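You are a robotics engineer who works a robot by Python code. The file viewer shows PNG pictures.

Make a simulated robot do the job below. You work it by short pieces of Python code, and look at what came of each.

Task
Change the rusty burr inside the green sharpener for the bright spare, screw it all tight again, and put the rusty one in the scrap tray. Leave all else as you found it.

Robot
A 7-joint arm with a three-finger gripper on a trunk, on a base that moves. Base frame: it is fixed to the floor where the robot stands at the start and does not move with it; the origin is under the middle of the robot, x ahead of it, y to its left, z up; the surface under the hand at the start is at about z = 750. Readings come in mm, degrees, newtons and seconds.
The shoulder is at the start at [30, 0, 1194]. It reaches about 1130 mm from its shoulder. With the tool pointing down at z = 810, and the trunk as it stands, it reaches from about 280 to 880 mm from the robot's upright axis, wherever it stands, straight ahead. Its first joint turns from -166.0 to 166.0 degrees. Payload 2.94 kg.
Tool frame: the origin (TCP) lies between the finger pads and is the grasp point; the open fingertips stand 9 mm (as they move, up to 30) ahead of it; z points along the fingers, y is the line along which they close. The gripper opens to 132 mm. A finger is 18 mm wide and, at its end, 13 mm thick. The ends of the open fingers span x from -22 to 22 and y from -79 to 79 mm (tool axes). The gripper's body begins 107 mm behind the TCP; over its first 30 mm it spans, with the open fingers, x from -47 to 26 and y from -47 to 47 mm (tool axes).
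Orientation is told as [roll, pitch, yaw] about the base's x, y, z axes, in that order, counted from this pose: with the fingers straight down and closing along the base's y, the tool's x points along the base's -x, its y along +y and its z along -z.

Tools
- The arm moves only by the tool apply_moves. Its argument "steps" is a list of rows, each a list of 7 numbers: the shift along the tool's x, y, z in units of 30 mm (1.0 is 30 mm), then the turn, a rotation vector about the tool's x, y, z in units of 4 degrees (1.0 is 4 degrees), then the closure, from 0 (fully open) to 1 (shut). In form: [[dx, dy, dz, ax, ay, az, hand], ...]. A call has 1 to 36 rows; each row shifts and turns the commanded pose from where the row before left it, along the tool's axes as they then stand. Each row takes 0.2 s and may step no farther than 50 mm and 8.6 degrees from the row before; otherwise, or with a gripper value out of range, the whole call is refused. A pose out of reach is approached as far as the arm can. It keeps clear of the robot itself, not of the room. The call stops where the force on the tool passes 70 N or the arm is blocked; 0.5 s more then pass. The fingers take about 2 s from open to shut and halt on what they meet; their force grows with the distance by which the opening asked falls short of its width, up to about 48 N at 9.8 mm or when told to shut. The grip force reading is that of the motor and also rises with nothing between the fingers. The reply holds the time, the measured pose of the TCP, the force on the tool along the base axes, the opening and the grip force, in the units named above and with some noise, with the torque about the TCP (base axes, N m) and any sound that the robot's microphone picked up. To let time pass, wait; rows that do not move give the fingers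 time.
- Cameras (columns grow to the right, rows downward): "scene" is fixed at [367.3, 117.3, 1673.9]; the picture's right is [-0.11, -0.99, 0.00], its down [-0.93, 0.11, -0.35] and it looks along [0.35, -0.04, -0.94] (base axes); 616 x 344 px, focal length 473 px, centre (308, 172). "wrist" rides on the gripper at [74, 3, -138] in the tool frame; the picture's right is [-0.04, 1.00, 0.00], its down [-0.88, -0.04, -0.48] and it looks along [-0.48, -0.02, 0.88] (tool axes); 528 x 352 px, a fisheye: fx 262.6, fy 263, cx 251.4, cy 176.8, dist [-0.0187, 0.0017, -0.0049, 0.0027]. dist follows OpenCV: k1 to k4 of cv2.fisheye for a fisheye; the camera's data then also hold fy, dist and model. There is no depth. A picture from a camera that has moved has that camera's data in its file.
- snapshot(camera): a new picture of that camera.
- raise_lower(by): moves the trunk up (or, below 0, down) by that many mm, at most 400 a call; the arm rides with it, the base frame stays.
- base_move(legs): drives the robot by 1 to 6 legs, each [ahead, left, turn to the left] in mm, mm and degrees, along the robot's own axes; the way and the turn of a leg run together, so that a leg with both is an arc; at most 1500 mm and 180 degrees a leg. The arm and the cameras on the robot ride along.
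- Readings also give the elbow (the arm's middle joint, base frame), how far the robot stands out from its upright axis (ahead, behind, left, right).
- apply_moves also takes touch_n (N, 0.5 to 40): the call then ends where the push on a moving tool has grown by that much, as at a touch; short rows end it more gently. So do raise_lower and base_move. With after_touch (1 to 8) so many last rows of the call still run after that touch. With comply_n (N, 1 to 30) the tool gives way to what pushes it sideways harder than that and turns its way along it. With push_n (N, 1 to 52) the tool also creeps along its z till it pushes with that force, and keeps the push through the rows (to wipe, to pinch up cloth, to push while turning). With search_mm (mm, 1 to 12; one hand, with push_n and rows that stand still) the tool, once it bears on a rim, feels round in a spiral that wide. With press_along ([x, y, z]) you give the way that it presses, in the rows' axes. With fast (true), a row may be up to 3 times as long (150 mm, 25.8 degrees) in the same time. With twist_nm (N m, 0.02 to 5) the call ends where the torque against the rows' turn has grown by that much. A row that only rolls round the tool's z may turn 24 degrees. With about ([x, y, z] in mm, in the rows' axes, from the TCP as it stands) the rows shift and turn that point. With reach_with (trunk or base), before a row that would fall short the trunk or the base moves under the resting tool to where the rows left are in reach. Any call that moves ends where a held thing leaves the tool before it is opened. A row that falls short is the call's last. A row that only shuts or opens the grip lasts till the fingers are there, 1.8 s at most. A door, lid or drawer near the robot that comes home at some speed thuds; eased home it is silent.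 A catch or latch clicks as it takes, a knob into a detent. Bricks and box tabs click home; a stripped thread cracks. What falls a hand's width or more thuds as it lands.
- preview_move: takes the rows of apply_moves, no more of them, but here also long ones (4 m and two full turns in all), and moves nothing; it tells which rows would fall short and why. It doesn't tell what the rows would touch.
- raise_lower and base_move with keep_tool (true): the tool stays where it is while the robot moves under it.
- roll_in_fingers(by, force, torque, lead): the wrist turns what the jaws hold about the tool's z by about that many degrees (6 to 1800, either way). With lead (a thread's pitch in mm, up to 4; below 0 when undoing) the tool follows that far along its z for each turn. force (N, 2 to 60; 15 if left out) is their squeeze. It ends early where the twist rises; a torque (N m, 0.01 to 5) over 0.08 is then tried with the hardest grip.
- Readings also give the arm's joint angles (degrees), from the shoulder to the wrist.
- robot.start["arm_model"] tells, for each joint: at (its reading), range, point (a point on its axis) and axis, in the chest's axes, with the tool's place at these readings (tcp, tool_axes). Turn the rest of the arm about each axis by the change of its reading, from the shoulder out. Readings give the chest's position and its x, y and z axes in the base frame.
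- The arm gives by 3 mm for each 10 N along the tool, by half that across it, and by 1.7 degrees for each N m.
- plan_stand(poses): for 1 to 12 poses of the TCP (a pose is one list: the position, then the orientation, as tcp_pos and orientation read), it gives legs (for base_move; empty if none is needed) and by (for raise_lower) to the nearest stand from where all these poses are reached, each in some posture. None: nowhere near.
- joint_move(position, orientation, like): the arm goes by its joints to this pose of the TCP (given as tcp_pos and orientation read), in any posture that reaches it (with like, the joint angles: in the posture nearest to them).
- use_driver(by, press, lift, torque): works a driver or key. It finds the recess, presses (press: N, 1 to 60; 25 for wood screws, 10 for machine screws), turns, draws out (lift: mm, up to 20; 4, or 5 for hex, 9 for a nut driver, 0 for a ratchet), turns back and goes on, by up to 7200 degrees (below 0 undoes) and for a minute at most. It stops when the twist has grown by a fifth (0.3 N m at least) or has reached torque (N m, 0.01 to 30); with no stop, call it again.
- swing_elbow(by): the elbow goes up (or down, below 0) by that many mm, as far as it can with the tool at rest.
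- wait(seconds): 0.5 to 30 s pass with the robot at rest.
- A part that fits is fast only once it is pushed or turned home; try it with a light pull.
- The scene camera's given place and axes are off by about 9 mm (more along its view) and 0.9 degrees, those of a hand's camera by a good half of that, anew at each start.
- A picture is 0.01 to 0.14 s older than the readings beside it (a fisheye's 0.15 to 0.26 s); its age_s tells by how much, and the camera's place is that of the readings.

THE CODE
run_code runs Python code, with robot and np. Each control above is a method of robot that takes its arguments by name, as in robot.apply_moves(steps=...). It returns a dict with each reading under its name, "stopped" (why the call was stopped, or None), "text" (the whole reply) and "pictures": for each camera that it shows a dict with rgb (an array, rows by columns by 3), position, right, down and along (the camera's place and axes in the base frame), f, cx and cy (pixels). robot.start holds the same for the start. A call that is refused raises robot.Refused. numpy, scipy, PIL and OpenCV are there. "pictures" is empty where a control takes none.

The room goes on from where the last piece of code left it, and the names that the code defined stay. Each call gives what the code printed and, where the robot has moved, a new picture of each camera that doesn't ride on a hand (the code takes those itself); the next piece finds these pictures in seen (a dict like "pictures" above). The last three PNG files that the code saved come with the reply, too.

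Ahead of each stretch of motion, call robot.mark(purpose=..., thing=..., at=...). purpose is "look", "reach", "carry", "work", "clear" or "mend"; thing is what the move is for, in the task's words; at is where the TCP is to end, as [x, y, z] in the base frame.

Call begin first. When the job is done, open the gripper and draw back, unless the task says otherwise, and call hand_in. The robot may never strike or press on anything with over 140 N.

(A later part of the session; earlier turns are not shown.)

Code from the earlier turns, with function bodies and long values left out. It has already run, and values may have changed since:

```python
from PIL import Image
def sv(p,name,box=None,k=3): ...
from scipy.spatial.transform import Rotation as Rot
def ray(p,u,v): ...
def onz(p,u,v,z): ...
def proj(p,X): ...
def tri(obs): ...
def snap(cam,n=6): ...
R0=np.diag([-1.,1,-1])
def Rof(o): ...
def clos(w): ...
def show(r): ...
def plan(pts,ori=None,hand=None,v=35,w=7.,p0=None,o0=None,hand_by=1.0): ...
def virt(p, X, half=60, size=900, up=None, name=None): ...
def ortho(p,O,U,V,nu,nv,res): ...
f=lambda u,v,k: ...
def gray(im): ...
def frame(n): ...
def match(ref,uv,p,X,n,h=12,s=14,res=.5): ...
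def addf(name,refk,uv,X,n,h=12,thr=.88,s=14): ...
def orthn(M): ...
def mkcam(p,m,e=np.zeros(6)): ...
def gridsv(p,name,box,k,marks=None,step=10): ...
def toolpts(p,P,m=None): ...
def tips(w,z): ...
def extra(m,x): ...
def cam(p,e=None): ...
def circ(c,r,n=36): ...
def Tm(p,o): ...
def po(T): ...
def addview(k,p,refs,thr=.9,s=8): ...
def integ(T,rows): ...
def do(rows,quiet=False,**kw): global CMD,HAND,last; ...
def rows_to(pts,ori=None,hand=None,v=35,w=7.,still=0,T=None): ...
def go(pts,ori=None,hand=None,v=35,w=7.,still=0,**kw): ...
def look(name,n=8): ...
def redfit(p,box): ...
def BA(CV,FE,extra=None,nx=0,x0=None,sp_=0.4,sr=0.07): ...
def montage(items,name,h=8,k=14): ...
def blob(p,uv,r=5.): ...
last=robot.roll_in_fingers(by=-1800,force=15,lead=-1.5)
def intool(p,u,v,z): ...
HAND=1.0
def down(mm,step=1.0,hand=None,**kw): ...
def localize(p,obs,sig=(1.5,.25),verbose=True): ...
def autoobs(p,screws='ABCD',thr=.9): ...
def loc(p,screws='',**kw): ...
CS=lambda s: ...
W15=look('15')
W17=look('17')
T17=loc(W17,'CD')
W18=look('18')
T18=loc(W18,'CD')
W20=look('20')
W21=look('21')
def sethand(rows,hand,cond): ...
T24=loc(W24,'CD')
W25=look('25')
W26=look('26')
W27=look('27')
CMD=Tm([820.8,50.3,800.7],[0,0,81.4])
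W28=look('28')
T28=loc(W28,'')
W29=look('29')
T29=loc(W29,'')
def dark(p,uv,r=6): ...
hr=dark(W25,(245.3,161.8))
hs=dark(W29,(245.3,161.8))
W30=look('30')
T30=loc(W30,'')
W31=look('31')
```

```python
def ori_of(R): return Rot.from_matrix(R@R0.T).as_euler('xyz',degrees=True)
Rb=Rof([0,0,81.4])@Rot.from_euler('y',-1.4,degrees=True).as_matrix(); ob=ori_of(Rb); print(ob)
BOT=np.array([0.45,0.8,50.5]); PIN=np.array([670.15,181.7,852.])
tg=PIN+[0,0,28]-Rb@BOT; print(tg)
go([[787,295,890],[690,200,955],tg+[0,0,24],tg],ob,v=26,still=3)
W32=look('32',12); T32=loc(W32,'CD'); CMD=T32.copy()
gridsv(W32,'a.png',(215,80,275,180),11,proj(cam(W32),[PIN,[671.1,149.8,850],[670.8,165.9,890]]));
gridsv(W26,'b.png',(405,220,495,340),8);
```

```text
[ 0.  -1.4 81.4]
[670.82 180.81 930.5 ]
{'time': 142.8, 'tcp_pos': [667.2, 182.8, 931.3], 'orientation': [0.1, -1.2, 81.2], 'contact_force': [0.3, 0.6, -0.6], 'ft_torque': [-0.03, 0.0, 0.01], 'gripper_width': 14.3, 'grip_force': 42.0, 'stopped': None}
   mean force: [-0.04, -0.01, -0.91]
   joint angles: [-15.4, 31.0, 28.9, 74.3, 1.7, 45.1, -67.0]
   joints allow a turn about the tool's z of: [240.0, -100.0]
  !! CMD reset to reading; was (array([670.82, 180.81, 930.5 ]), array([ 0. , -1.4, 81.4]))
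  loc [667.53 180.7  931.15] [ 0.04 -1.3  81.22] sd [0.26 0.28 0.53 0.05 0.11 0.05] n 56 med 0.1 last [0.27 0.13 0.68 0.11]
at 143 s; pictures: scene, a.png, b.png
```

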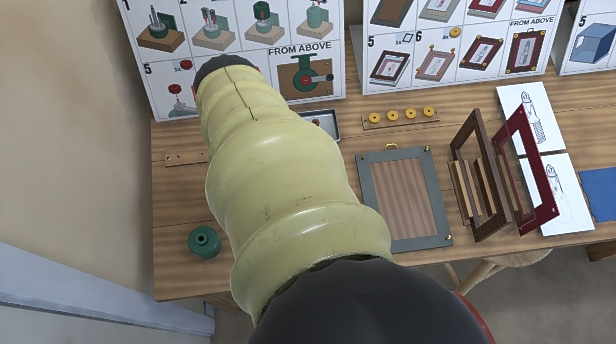

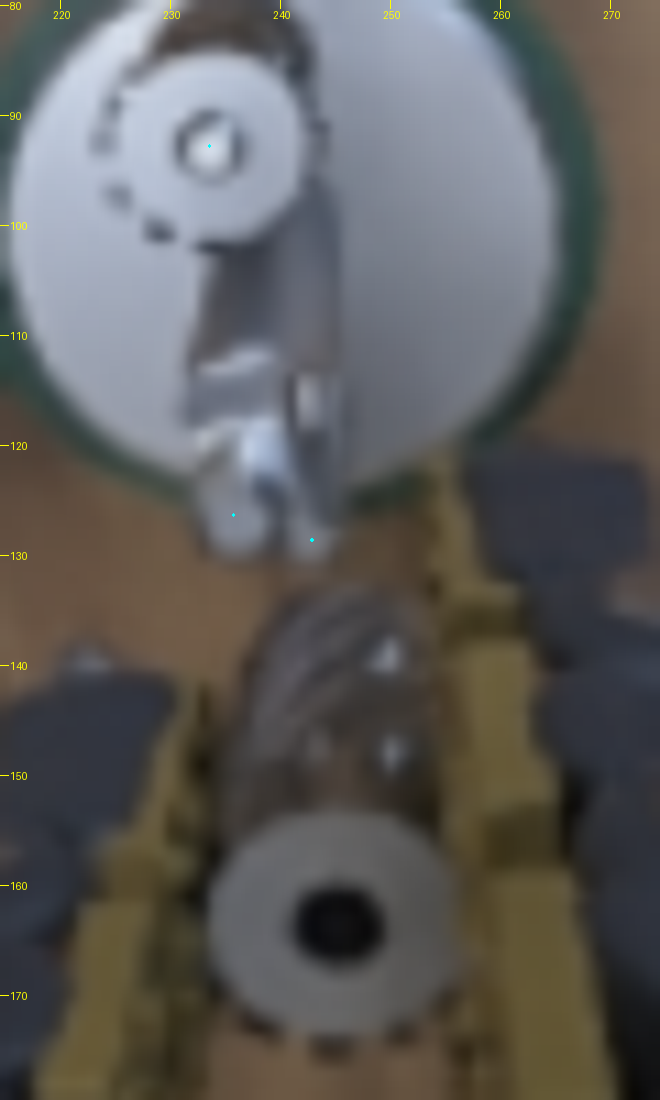

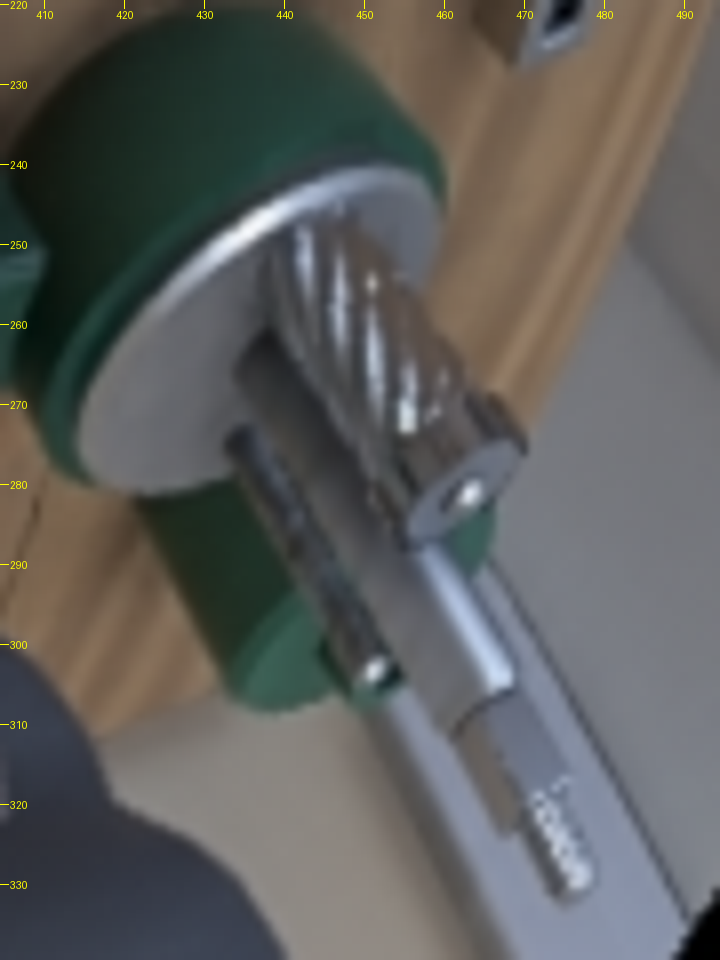

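```python
def inT(T,X): return T[:3,:3].T@(np.array(X,float)-T[:3,3])
print('pin in T24',inT(T24,[*PIN[:2],812]),inT(T24,[*PIN[:2],850]))
X=onz(cam(W29),*hs,792); print('standing spare bottom',inT(T29,[*X[:2],754]),'edge',intool(W29,247.7,132.3,50.95))
print('edge now',intool(W32,245.6,132.5,50.5))
tg=PIN+[0,0,2.5]-Rb@BOT
go(tg,ob,v=6,still=3)
def locpin(name):
    global CMD
    w=look(name,12); obs=autoobs(w,'CD'); T=localize(w,obs); w['tcp'],w['ori']=po(T); CMD=T.copy()
    b=T[:3,3]+T[:3,:3]@BOT; print('  bottom-pin',b-PIN); return w,T
W33,T33=locpin('33')
def pinview(w,name='a.png'):
    T=Tm(w['tcp'],w['ori'])
    gridsv(w,name,(215,85,275,180),11,proj(cam(w),np.vstack([[[671.1,149.8,850],[670.8,165.9,890]],circ([671.1,149.8,850],7.4),circ([670.8,165.9,890],2.6,12),circ([*PIN[:2],T[2,3]-50.5],6.8)])))
pinview(W33)
```

```text
pin in T24 [ 0.37  0.73 50.78] [ 0.36  0.63 12.78]
standing spare bottom [ 0.26  2.31 50.95] edge [ 6.62  2.29 50.95]
edge now [ 6.7   0.73 50.5 ]
{'time': 144.7, 'tcp_pos': [670.9, 180.7, 904.4], 'orientation': [-0.2, -1.6, 81.2], 'contact_force': [0.4, 0.0, 0.7], 'ft_torque': [0.01, -0.01, 0.02], 'gripper_width': 14.3, 'grip_force': 41.8, 'stopped': None}
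   mean force: [-0.36, 0.11, -0.7]
   joint angles: [-15.2, 33.0, 29.8, 73.4, 2.1, 42.6, -67.6]
   joints allow a turn about the tool's z of: [240.0, -100.0]
   read-cmd [ 0.08 -0.11 -0.6 ]
  loc [671.01 179.79 904.44] [-0.28 -1.73 81.25] sd [0.21 0.24 0.52 0.05 0.11 0.04] n 53 med 0.11 last [0.52 0.09 0.71 0.13]
  bottom-pin [ 0.48 -0.76  1.95]
at 145 s; pictures: scene, a.png
```

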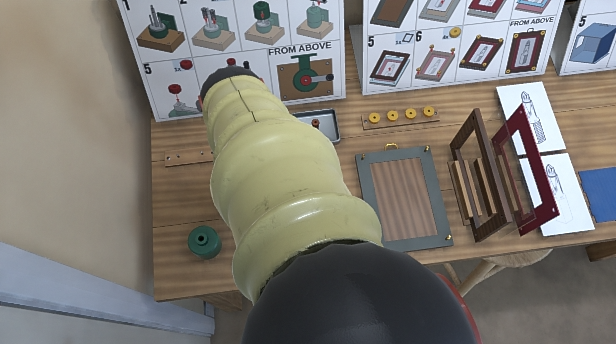

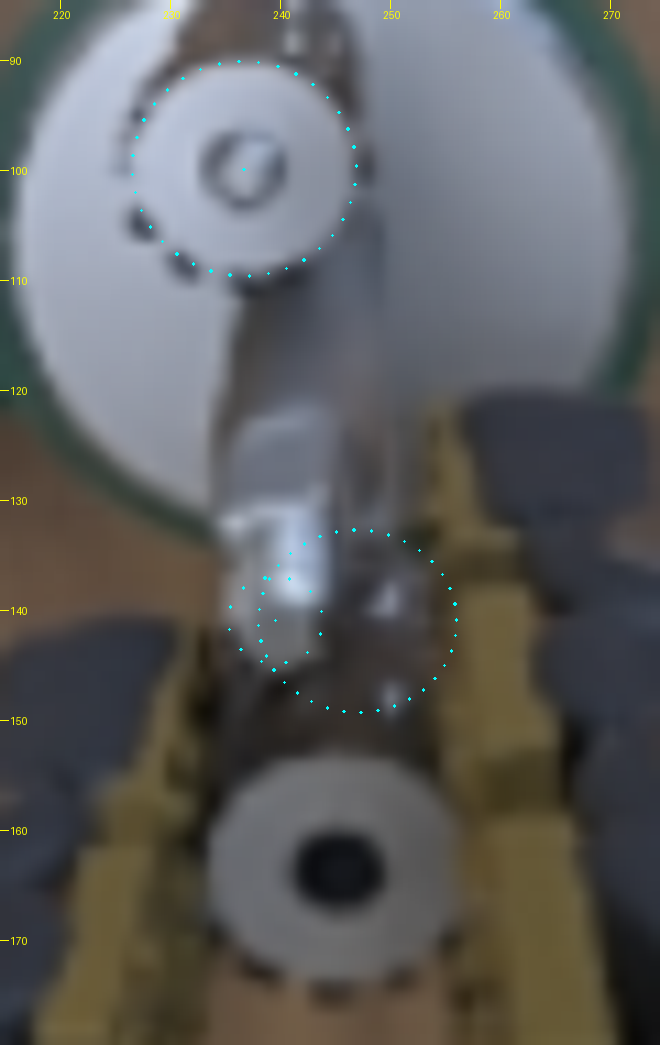

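```python
def rel(ds,hand=None):
    R=CMD[:3,:3]; return [[*map(float,R.T@np.array(d,float)/30),0,0,0,HAND if hand is None else hand] for d in ds]
do(rel([[-0.45,0.65,-0.3],[0,0,-0.5]]+[[0,0,-1]]*10+[[0,0,0]]*3),touch_n=4)
W34,T34=locpin('34'); pinview(W34); print(dark(W34,(245.2,163.7)))
```

```text
{'time': 147.9, 'tcp_pos': [670.9, 182.8, 892.5], 'orientation': [-0.2, -1.6, 81.2], 'contact_force': [-0.1, 0.6, 0.0], 'ft_torque': [0.0, 0.04, 0.0], 'gripper_width': 14.3, 'grip_force': 42.1, 'stopped': None}
   mean force: [-0.17, -0.01, -0.44]
   joint angles: [-15.3, 33.8, 30.1, 73.1, 2.1, 41.8, -67.5]
   joints allow a turn about the tool's z of: [240.0, -100.0]
   read-cmd [ 0.34  2.36 -1.14]
  loc [670.92 180.87 893.28] [-0.37 -1.81 81.29] sd [0.22 0.22 0.53 0.06 0.11 0.04] n 48 med 0.13 last [0.14 0.13 0.39 0.17]
  bottom-pin [ 0.48  0.38 -9.22]
[245.32 163.69]
at 148 s; pictures: scene, a.png
```

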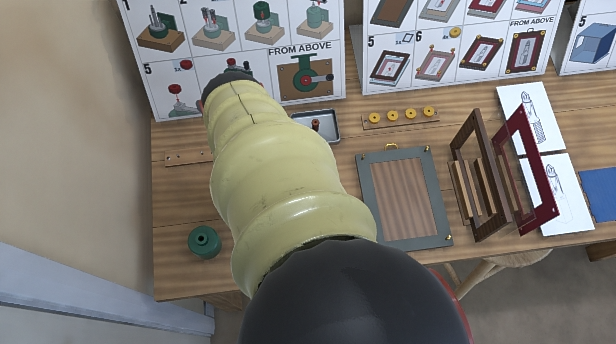

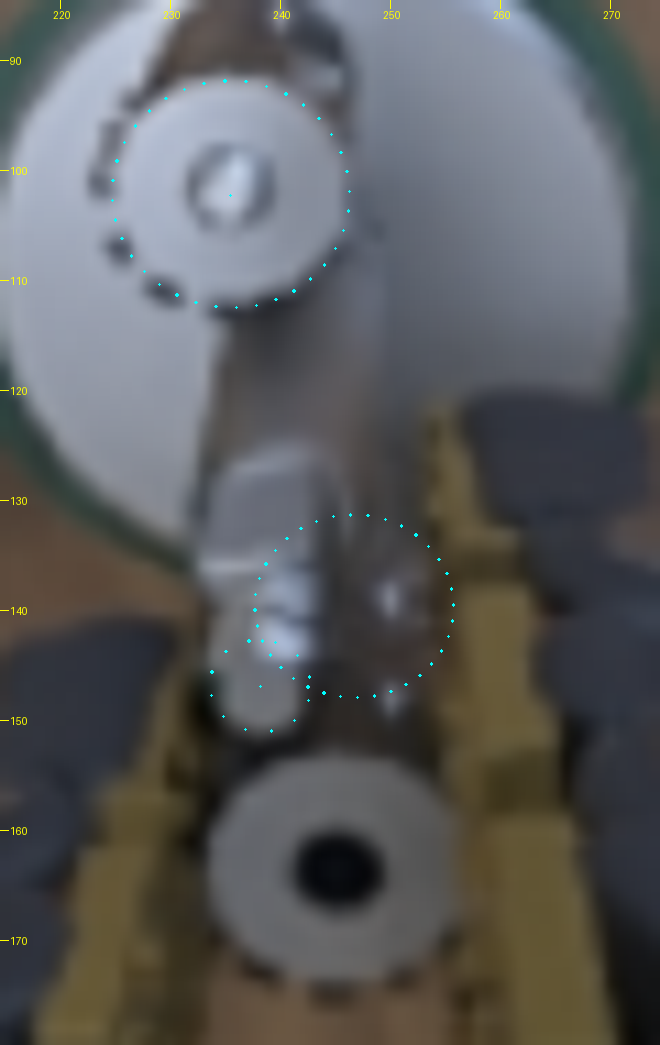

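```python
do(rel([[-0.2,-0.15,-2]]*2+[[0,0,-3]]*7+[[0,0,-2]]*1+[[0,0,-1]]*9),touch_n=8)
W35,T35=locpin('35'); pinview(W35)
```

```text
{'time': 152.5, 'tcp_pos': [671.2, 182.6, 861.4], 'orientation': [-0.2, -1.6, 81.2], 'contact_force': [-0.8, -0.7, -0.3], 'ft_torque': [-0.03, 0.03, -0.03], 'gripper_width': 14.3, 'grip_force': 41.8, 'stopped': "stopped in row 19: the force on the tool changed by as much as was asked; the commanded pose now lies on the row's line, as far along as the tool got"}
   joint angles: [-15.3, 36.5, 30.9, 72.0, 2.2, 39.5, -67.6]
   joints allow a turn about the tool's z of: [240.0, -100.0]
   stopped in row 19: the force on the tool changed by as much as was asked; the commanded pose now lies on the row's line, as far along as the tool got
  !! CMD reset to reading; was (array([670.52, 180.57, 857.28]), array([-0.37, -1.81, 81.29]))
  loc [671.21 181.02 861.03] [-0.26 -1.74 81.29] sd [0.18 0.19 0.54 0.07 0.11 0.04] n 36 med 0.14 last [0.25 0.23 0.47 0.14]
  bottom-pin [  0.66   0.48 -41.46]
at 152 s; pictures: scene, a.png
```

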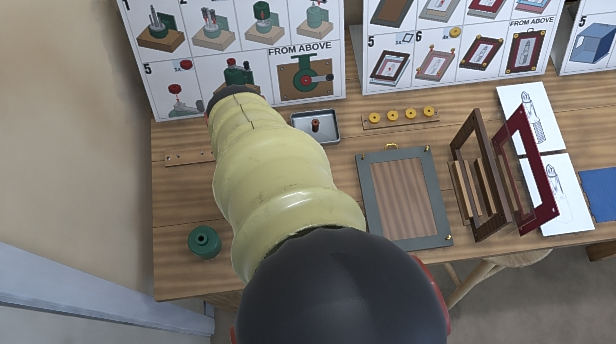

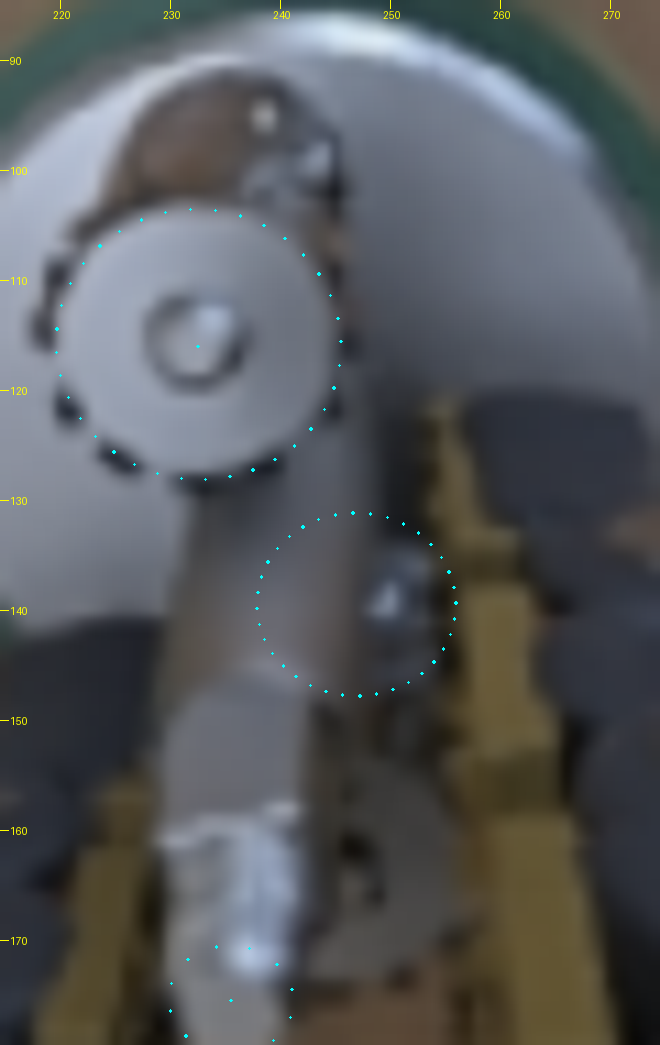

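```python
robot.mark(purpose='clear',thing='bright spare burr',at=[671,181,930])
do([[0,0,0,0,0,0,clos(32)]]*2)
robot.mark(purpose='reach',thing='green hood of the sharpener',at=[592,291.2,797.5])
rows=rows_to([[671,181.2,938],[625,250,925],[592,291.2,880],[592,291.2,830]],[0,0,91.4],v=26,still=3)
do(sethand(rows,clos(74),lambda p:p[2]>880))
W36=look('36'); T36=loc(W36,'AB'); CMD=T36.copy()
S6=snap('scene',12); gridsv(S6,'a.png',(230,150,310,220),12,proj(CS(S6),np.vstack([circ([670.15,181.7,850],7.5),circ([671.1,149.8,850],7.5)])))
h21=dark(W21,(244,181),13); print(h21,intool(W21,*h21,-10.7)); H=onz(cam(W21),*h21,808); print(H)
h=dark(W36,proj(cam(W36),H)[0],11); print(h,onz(cam(W36),*h,808))
sv(W36,'b.png',None,2)
```

```text
{'time': 153.6, 'tcp_pos': [671.2, 182.7, 861.6], 'orientation': [-0.3, -1.5, 81.2], 'contact_force': [0.5, 0.0, -1.1], 'ft_torque': [-0.01, -0.03, 0.0], 'gripper_width': 32.1, 'grip_force': 0.1, 'stopped': None}
   mean force: [-0.2, 0.24, 0.16]
   joint angles: [-15.3, 36.5, 30.9, 71.9, 2.1, 39.5, -67.5]
   joints allow a turn about the tool's z of: [240.0, -100.0]
   read-cmd [-0.01  1.68  0.57]
{'time': 156.7, 'tcp_pos': [589.2, 292.0, 830.0], 'orientation': [0.2, -0.1, 91.4], 'contact_force': [0.1, 1.4, 0.3], 'ft_torque': [-0.02, 0.01, 0.02], 'gripper_width': 73.7, 'grip_force': 0.1, 'stopped': None}
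   mean force: [-0.3, 0.02, -0.04]
   joint angles: [-27.3, 35.2, 34.0, 75.6, 0.4, 34.9, -64.4]
   joints allow a turn about the tool's z of: [230.0, -100.0]
   read-cmd [-2.8  0.8  0. ]
  loc [589.38 290.06 829.27] [ 0.09 -0.   91.35] sd [0.4  0.34 0.9  0.24 0.23 0.17] n 2 med 0.07 last [0.08 0.05]
[244.48 180.77] [  0.44   0.85 -10.7 ]
[591.21 290.78 808.  ]
[241.1  157.68] [591.44 290.46 808.  ]
at 157 s; pictures: scene, a.png, b.png
```

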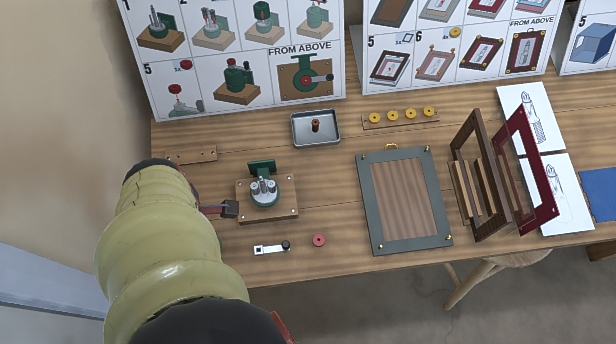

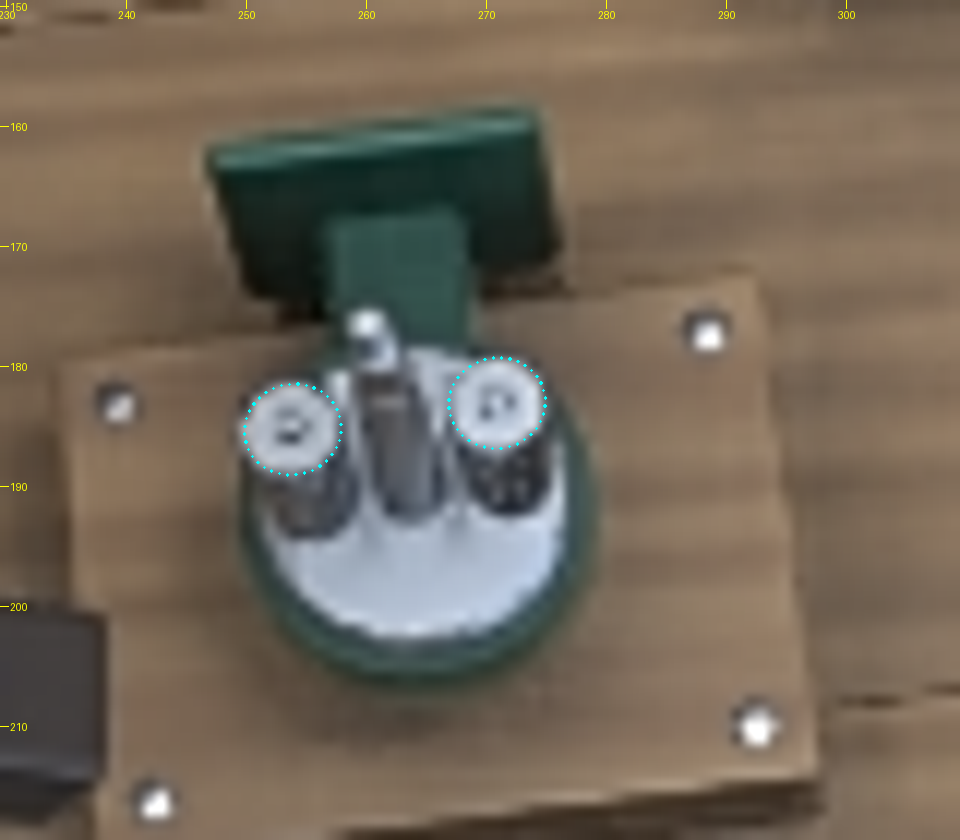

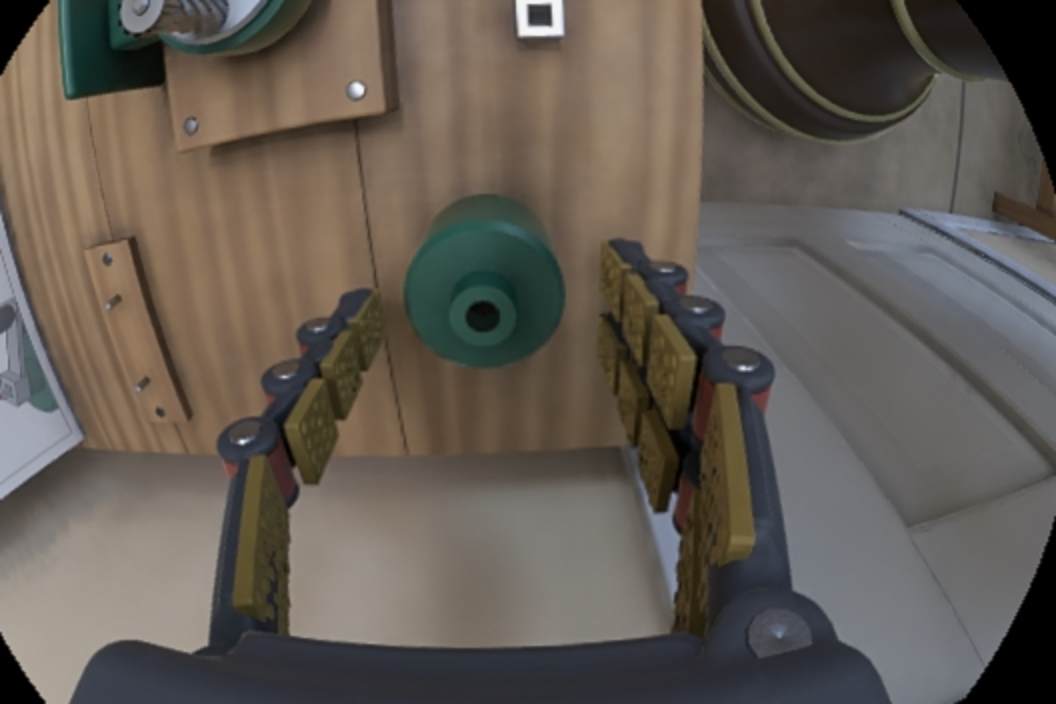

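```python
go([592.0,290.9,797.6],[0,0,91.4],v=10,still=1)
do([[0,0,0,0,0,0,clos(46)]]*3)
W37=look('37'); T37=loc(W37,'AB'); CMD=T37.copy()
h=dark(W37,(244,181),13); HZ=T37[2,3]-808.1; HT=intool(W37,*h,HZ); print(h,HT)
AX=np.array([670.65,165.8])
print('axis in T18',inT(T18,[*AX,868]),inT(T18,[*AX,809]))
robot.mark(purpose='carry',thing='green hood: back over the burrs',at=[671.4,166.2,857.5])
Rh=Rof([0,0,91.4]); off=Rh@np.array([HT[0],HT[1],0]); tgx=AX-off[:2]; print(tgx)
if 54<last['gripper_width']<58:
    go([[592,291,900],[625,240,968],[*tgx,968],[*tgx,946]],[0,0,91.4],v=26,still=3)
W38=look('38'); T38=loc(W38,'CD'); CMD=T38.copy()
Image.fromarray(np.hstack([np.array(gridsv(w_,None,(190,70,300,220),6)) for w_ in (W20,W38)])).save('a.png')
```

```text
{'time': 158.2, 'tcp_pos': [593.4, 293.4, 798.1], 'orientation': [0.2, -0.1, 91.4], 'contact_force': [-0.2, 0.0, 0.4], 'ft_torque': [-0.02, 0.0, -0.02], 'gripper_width': 73.7, 'grip_force': 0.1, 'stopped': None}
   joint angles: [-27.3, 38.8, 34.3, 73.3, 0.4, 33.4, -64.4]
   joints allow a turn about the tool's z of: [230.0, -100.0]
   read-cmd [1.4 2.5 0.5]
{'time': 159.7, 'tcp_pos': [593.1, 294.0, 800.8], 'orientation': [0.3, 0.0, 91.4], 'contact_force': [-1.0, 0.5, -0.3], 'ft_torque': [-0.02, -0.01, 0.02], 'gripper_width': 56.8, 'grip_force': 48.4, 'stopped': None}
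   mean force: [-0.03, 0.28, 0.02]
   joint angles: [-27.4, 38.9, 34.3, 73.2, 0.3, 33.5, -64.3]
   joints allow a turn about the tool's z of: [230.0, -100.0]
  !! CMD reset to reading; was (array([592. , 290.9, 797.6]), array([ 0. ,  0. , 91.4]))
  loc [593.71 292.69 799.02] [ 0.44 -0.05 91.34] sd [0.33 0.24 0.82 0.25 0.23 0.15] n 2 med 0.1 last [0.09 0.12]
[244.69 177.3 ] [ 1.69  1.01 -9.08]
axis in T18 [ -0.74   0.22 -10.69] [-0.44  0.51 48.3 ]
[671.62 167.52]
{'time': 163.0, 'tcp_pos': [670.2, 168.2, 944.3], 'orientation': [-0.3, -0.1, 91.3], 'contact_force': [0.8, -0.8, -1.0], 'ft_torque': [0.0, 0.02, 0.02], 'gripper_width': 56.8, 'grip_force': 47.7, 'stopped': None}
   mean force: [-0.12, -0.28, -1.18]
   joint angles: [-14.7, 29.9, 28.5, 74.5, 0.0, 46.5, -76.7]
   joints allow a turn about the tool's z of: [250.0, -90.0]
   read-cmd [-1.42  0.68 -1.7 ]
  loc [670.83 167.68 946.52] [-0.38 -0.18 91.49] sd [0.29 0.29 0.55 0.06 0.12 0.05] n 55 med 0.1 last [0.24 0.03 0.68 0.07]
at 163 s; pictures: scene, a.png
```

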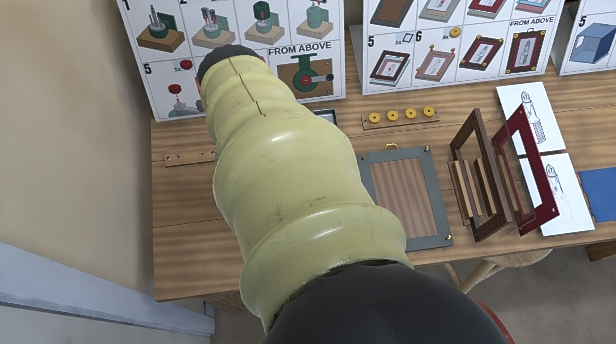

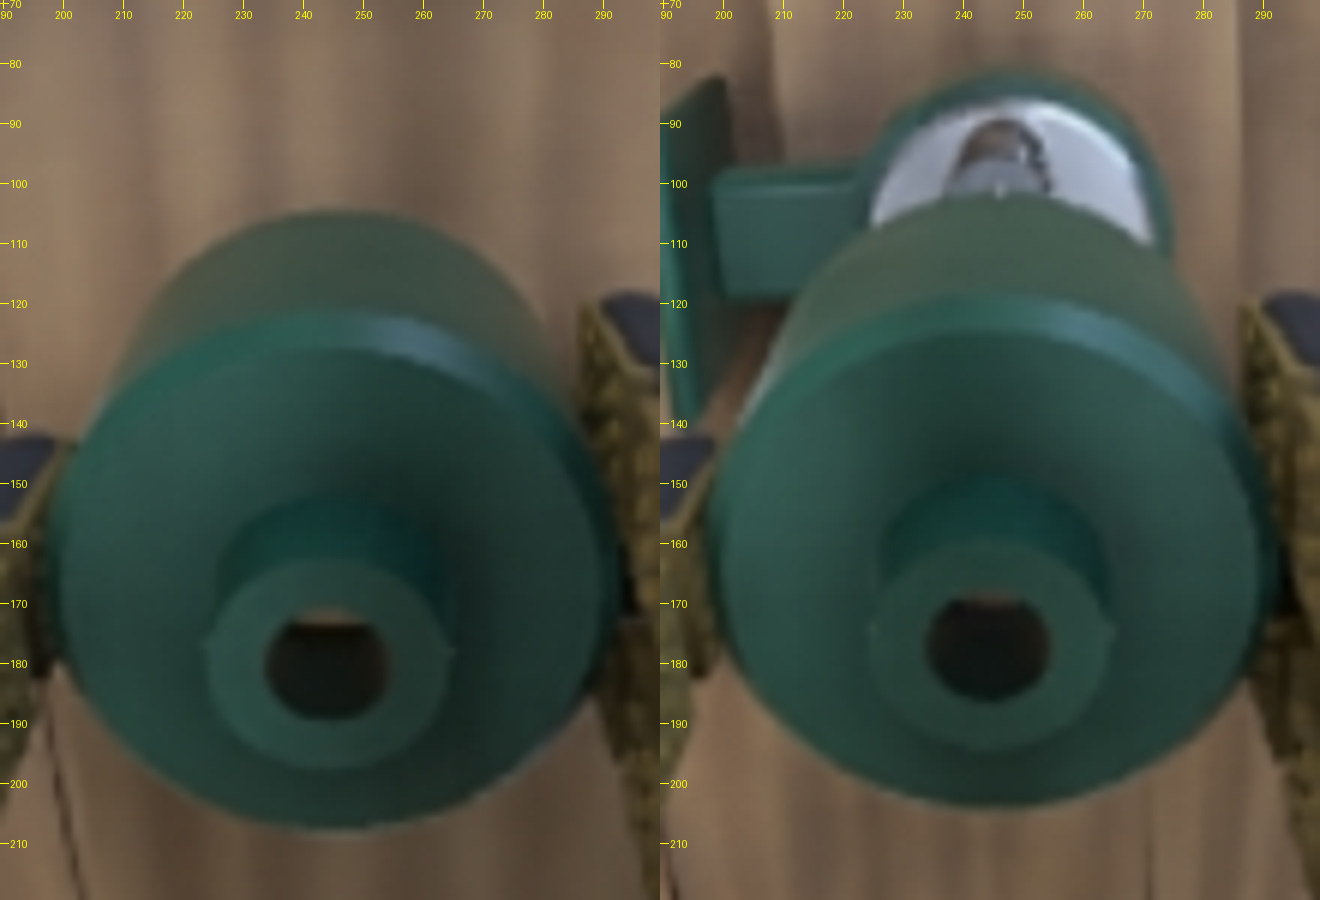

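```python
HB=np.array([1.55,1.0,50.0]); HTP=np.array([1.4,0.95,-9.2])
def lochood(name):
    global CMD
    w=look(name,10); T=loc(w,'CD'); CMD=T.copy()
    print('  hood bottom',T[:3,3]+T[:3,:3]@HB-[*AX,0],'top',T[:3,3]+T[:3,:3]@HTP-[*AX,0]); return w,T
go([671.6,167.3,905],[0,0,91.4],v=9,still=3,touch_n=5)
W39,T39=lochood('39'); gridsv(W39,'a.png',(190,70,300,220),6);
```

```text
{'time': 165.6, 'tcp_pos': [672.2, 167.2, 904.6], 'orientation': [0.0, 0.5, 91.4], 'contact_force': [0.7, -0.1, -0.7], 'ft_torque': [-0.02, 0.0, 0.01], 'gripper_width': 56.8, 'grip_force': 47.6, 'stopped': None}
   mean force: [-0.27, 0.27, -1.01]
   joint angles: [-14.8, 33.0, 29.7, 73.3, -0.7, 43.5, -76.1]
   joints allow a turn about the tool's z of: [250.0, -90.0]
   read-cmd [ 0.6 -0.1 -0.4]
  loc [671.66 166.73 904.83] [-0.24  0.3  91.49] sd [0.26 0.25 0.59 0.06 0.13 0.05] n 43 med 0.12 last [0.17 0.06 0.73 0.17]
  hood bottom [  0.27  -0.9  854.83] top [  0.05  -0.45 914.03]
at 166 s; pictures: scene, a.png
```

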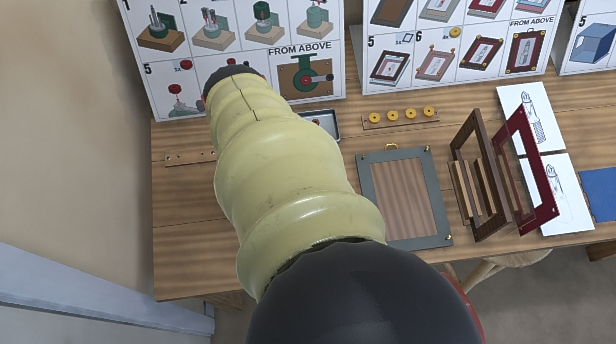

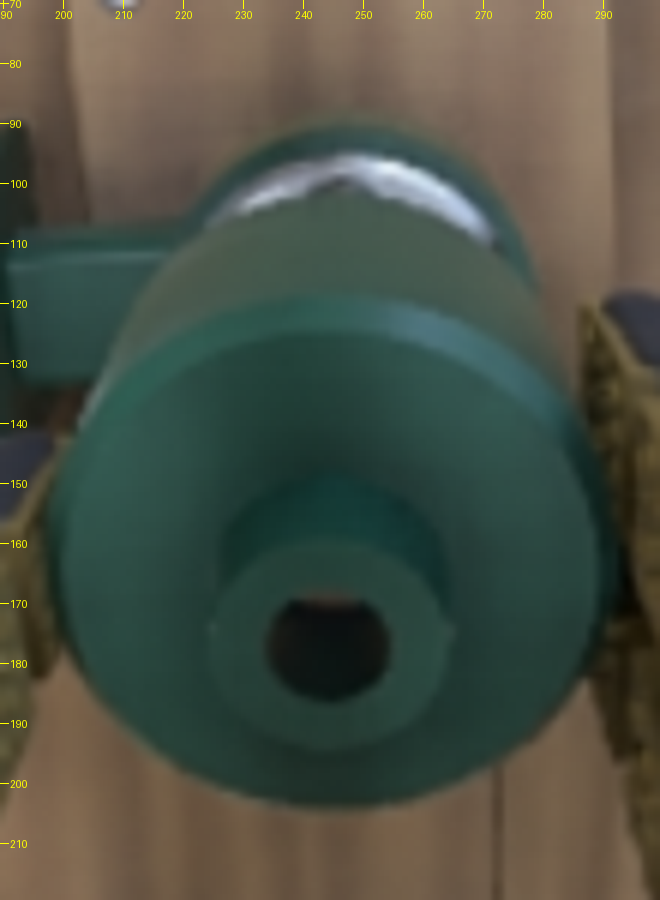

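```python
do(rel([[-0.15,0.6,-1],[0,0,-1.5]]+[[0,0,-1.5]]*4+[[0,0,-2.5]]*7+[[0,0,0]]*3),touch_n=5)
W40,T40=lochood('40'); gridsv(W40,'a.png',(210,140,280,210),11,proj(cam(W40),circ([*AX,890],2.6,12)));
```

```text
{'time': 169.0, 'tcp_pos': [672.2, 168.2, 878.7], 'orientation': [0.0, 0.5, 91.4], 'contact_force': [-0.4, 0.2, -0.4], 'ft_torque': [0.03, 0.01, 0.01], 'gripper_width': 56.8, 'grip_force': 48.2, 'stopped': None}
   mean force: [-0.04, 0.25, -1.03]
   joint angles: [-14.8, 35.1, 30.5, 72.5, -0.7, 41.5, -76.1]
   joints allow a turn about the tool's z of: [240.0, -90.0]
   read-cmd [ 0.69  0.87 -0.13]
  loc [671.98 166.91 878.12] [-0.35  0.3  91.45] sd [0.24 0.23 0.64 0.07 0.14 0.05] n 34 med 0.14 last [0.16 0.11 0.74 0.17]
  hood bottom [  0.68  -0.72 828.12] top [  0.36  -0.27 887.32]
at 169 s; pictures: scene, a.png
```

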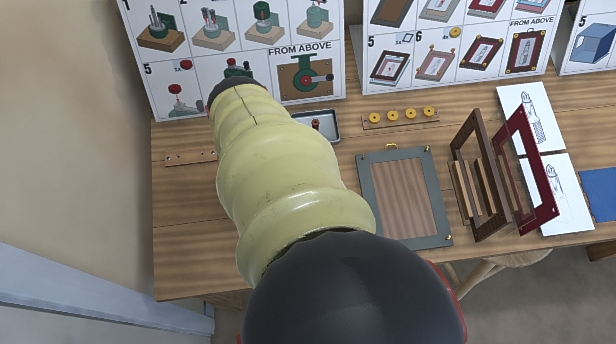

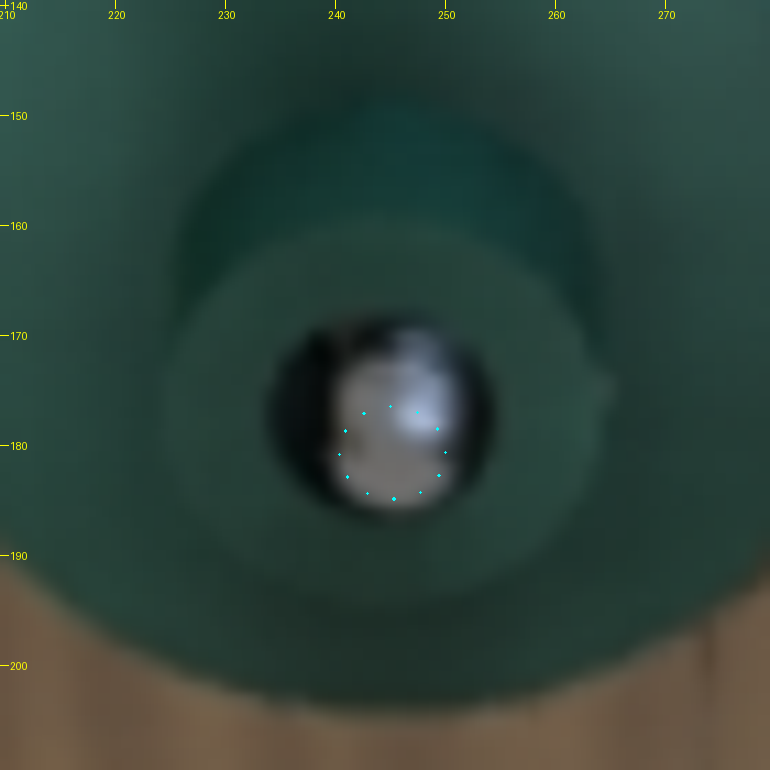

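```python
do(rel([[-0.6,0.55,-1]]+[[0,0,-1.5]]*10+[[0,0,-1]]*9),touch_n=8)
W41,T41=lochood('41')
Image.fromarray(np.hstack([np.array(gridsv(w_,None,(190,80,300,220),7)) for w_ in (W18,W41)])).save('a.png')
```

```text
{'time': 173.0, 'tcp_pos': [671.3, 169.1, 860.8], 'orientation': [0.1, 0.4, 91.5], 'contact_force': [-0.1, -3.9, 0.0], 'ft_torque': [0.03, -0.04, -0.03], 'gripper_width': 56.8, 'grip_force': 47.9, 'stopped': "stopped in row 17: the force on the tool changed by as much as was asked; the commanded pose now lies on the row's line, as far along as the tool got"}
   joint angles: [-14.9, 36.8, 30.8, 71.7, -0.6, 40.5, -76.2]
   joints allow a turn about the tool's z of: [240.0, -90.0]
   stopped in row 17: the force on the tool changed by as much as was asked; the commanded pose now lies on the row's line, as far along as the tool got
  !! CMD reset to reading; was (array([671.38, 167.46, 853.12]), array([-0.35,  0.3 , 91.45]))
  loc [671.57 167.24 859.66] [-0.18  0.18 91.51] sd [0.21 0.2  0.6  0.09 0.13 0.04] n 25 med 0.15 last [0.12 0.16 0.45 0.18]
  hood bottom [  0.12  -0.29 809.66] top [ -0.03   0.04 868.86]
at 173 s; pictures: scene, a.png
```

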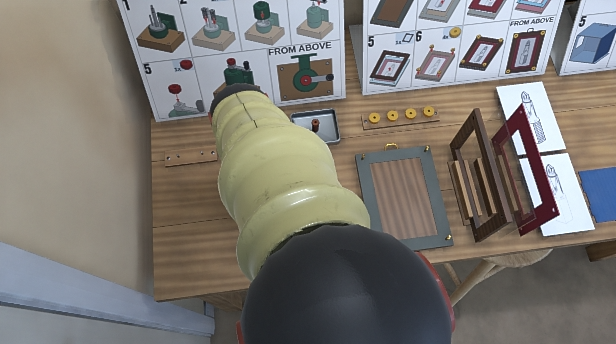

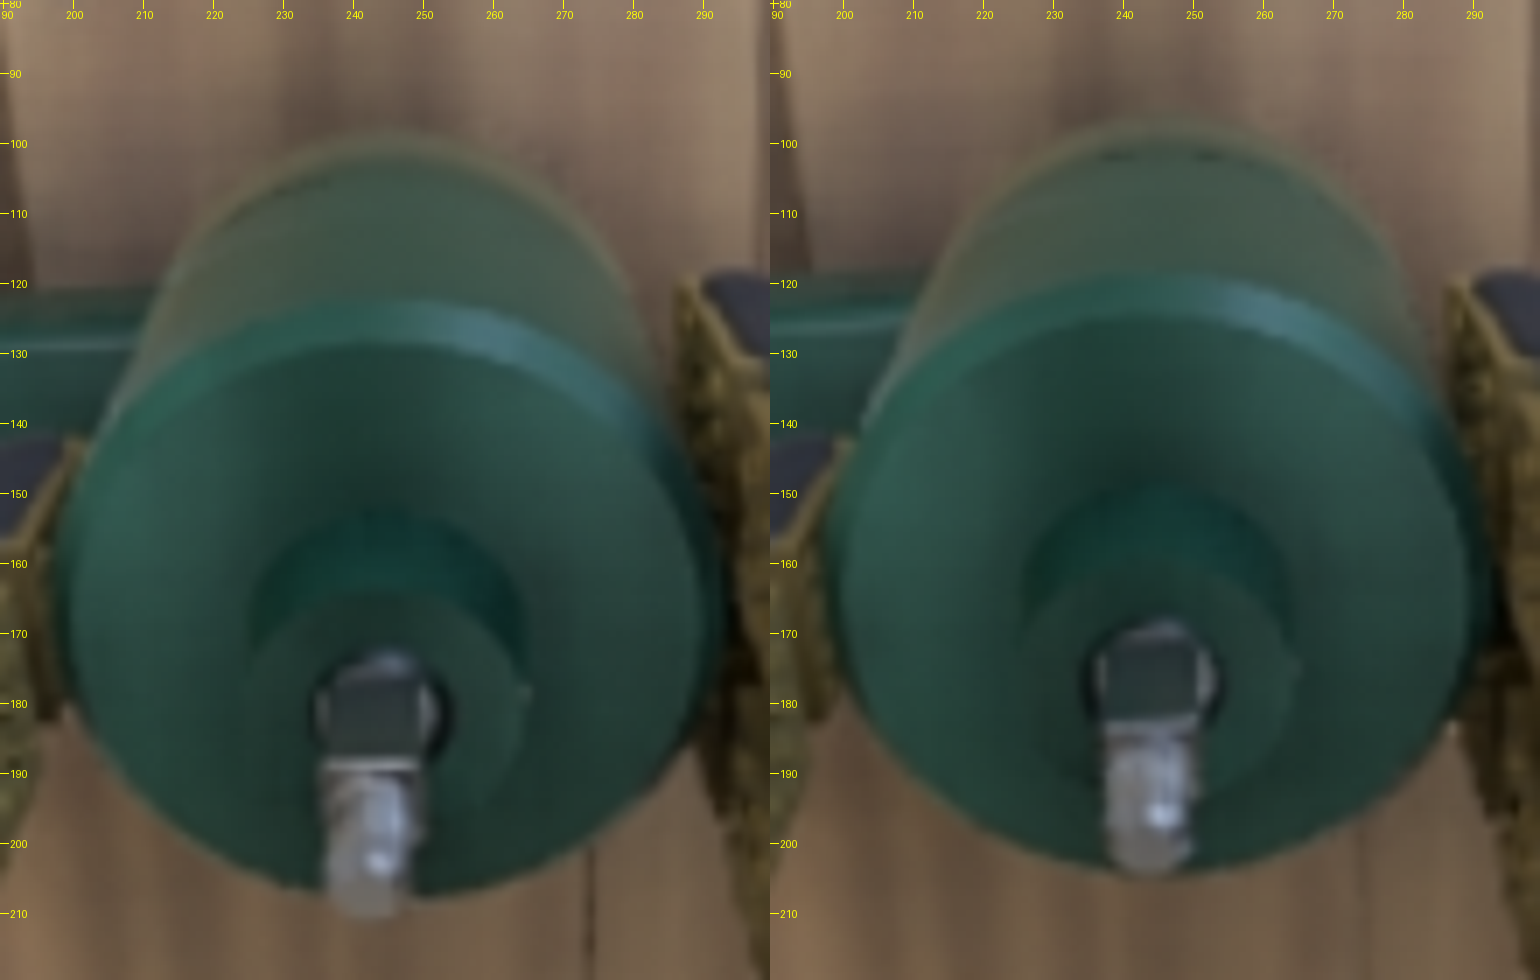

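```python
robot.mark(purpose='clear',thing='green hood',at=[671.5,167,940])
do([[0,0,0,0,0,0,clos(72)]]*3)
W42=look('42',10); T42=loc(W42,'CD'); CMD=T42.copy()
a=[ortho(cam(w_),[706,200.8,856],[0,-1,0],[-1,0,0],700,700,.1) for w_ in (W17,W42)]
a=[np.clip(255*(x/255.)**.7,0,255).astype(np.uint8) for x in a]
for x in a: x[::50,::5]=(0,255,255);x[::5,::50]=(0,255,255)
Image.fromarray(np.hstack(a)).save('a.png'); print(po(T17),po(T42))
```

```text
{'time': 175.2, 'tcp_pos': [671.2, 169.0, 860.9], 'orientation': [0.1, 0.5, 91.5], 'contact_force': [-0.6, 0.1, 0.5], 'ft_torque': [0.01, 0.04, 0.01], 'gripper_width': 71.7, 'grip_force': 0.1, 'stopped': None}
   mean force: [0.03, -0.39, -0.01]
   joint angles: [-14.9, 36.7, 30.8, 71.7, -0.6, 40.5, -76.2]
   joints allow a turn about the tool's z of: [240.0, -90.0]
   read-cmd [-0.37  1.76  1.24]
  loc [671.37 167.19 858.93] [-0.27  0.14 91.55] sd [0.2  0.19 0.55 0.09 0.12 0.04] n 25 med 0.15 last [0.07 0.2  0.17 0.11]
(array([670.62, 165.67, 858.59]), array([-0.3 , -0.33, 91.45])) (array([671.37, 167.19, 858.93]), array([-0.27,  0.14, 91.55]))
at 175 s; pictures: scene, a.png
```

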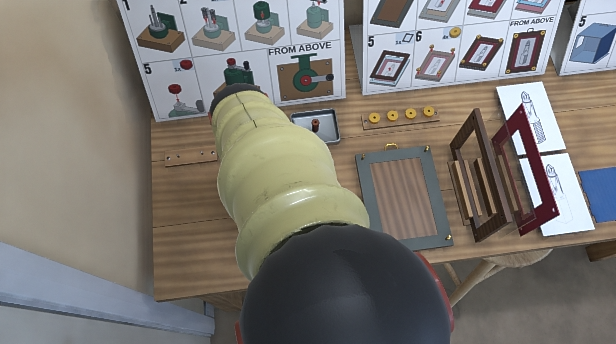

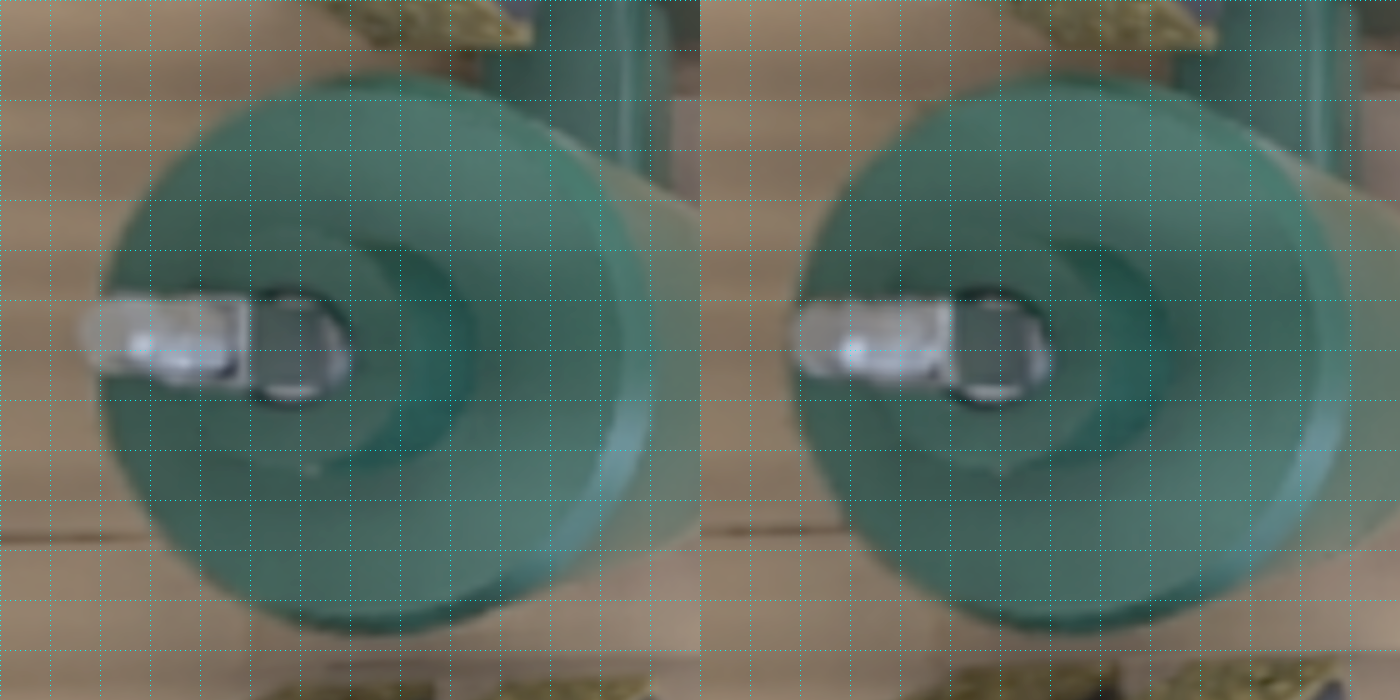

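```python
robot.mark(purpose='reach',thing='crank of the green sharpener',at=[569.2,189.8,779.5])
rows=rows_to([[671.3,167,946],[585,186,940],[569.4,189.8,870],[569.4,189.8,803]],[0,0,91.3],v=27,still=3)
do(sethand(rows,clos(32),lambda p:p[2]>900))
W43=look('43'); T43=loc(W43,'ACD'); CMD=T43.copy()
T15=loc(W15,'ACD')
a=[ortho(cam(w_),[590,210,761.3],[0,-1,0],[-1,0,0],900,400,.1) for w_ in (W15,W43)]
for x in a: x[::50,::5]=(0,255,255);x[::5,::50]=(0,255,255)
Image.fromarray(np.vstack(a)).save('a.png')
mod=np.vstack([circ([*AX,852.5],28,60),circ([*AX,868],11),circ([*AX,808.6],28,60)])
Image.fromarray(np.hstack([np.array(gridsv(w_,None,(0,90,135,270),5,proj(cam(w_),mod))) for w_ in (W15,W43)])).save('b.png')
```

```text
{'time': 178.5, 'tcp_pos': [569.5, 192.9, 805.7], 'orientation': [0.3, 0.1, 91.5], 'contact_force': [0.5, 0.0, 0.1], 'ft_torque': [-0.02, 0.05, 0.0], 'gripper_width': 31.5, 'grip_force': 0.1, 'stopped': None}
   mean force: [-0.14, 0.32, -0.21]
   joint angles: [-19.5, 30.7, 39.0, 82.6, 0.1, 27.7, -72.1]
   joints allow a turn about the tool's z of: [240.0, -100.0]
  !! CMD reset to reading; was (array([569.4, 189.8, 803. ]), array([ 0. , -0. , 91.3]))
  loc [568.31 190.83 806.12] [ 0.26  0.28 91.47] sd [0.22 0.22 0.48 0.18 0.12 0.06] n 5 med 0.1 last [0.06 0.09 0.29 0.67]
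  loc [568.19 189.86 779.97] [-0.29  0.41 91.16] sd [0.47 0.29 0.88 0.25 0.22 0.15] n 2 med 0.11 last [0.09 0.12]
at 179 s; pictures: scene, a.png, b.png
```

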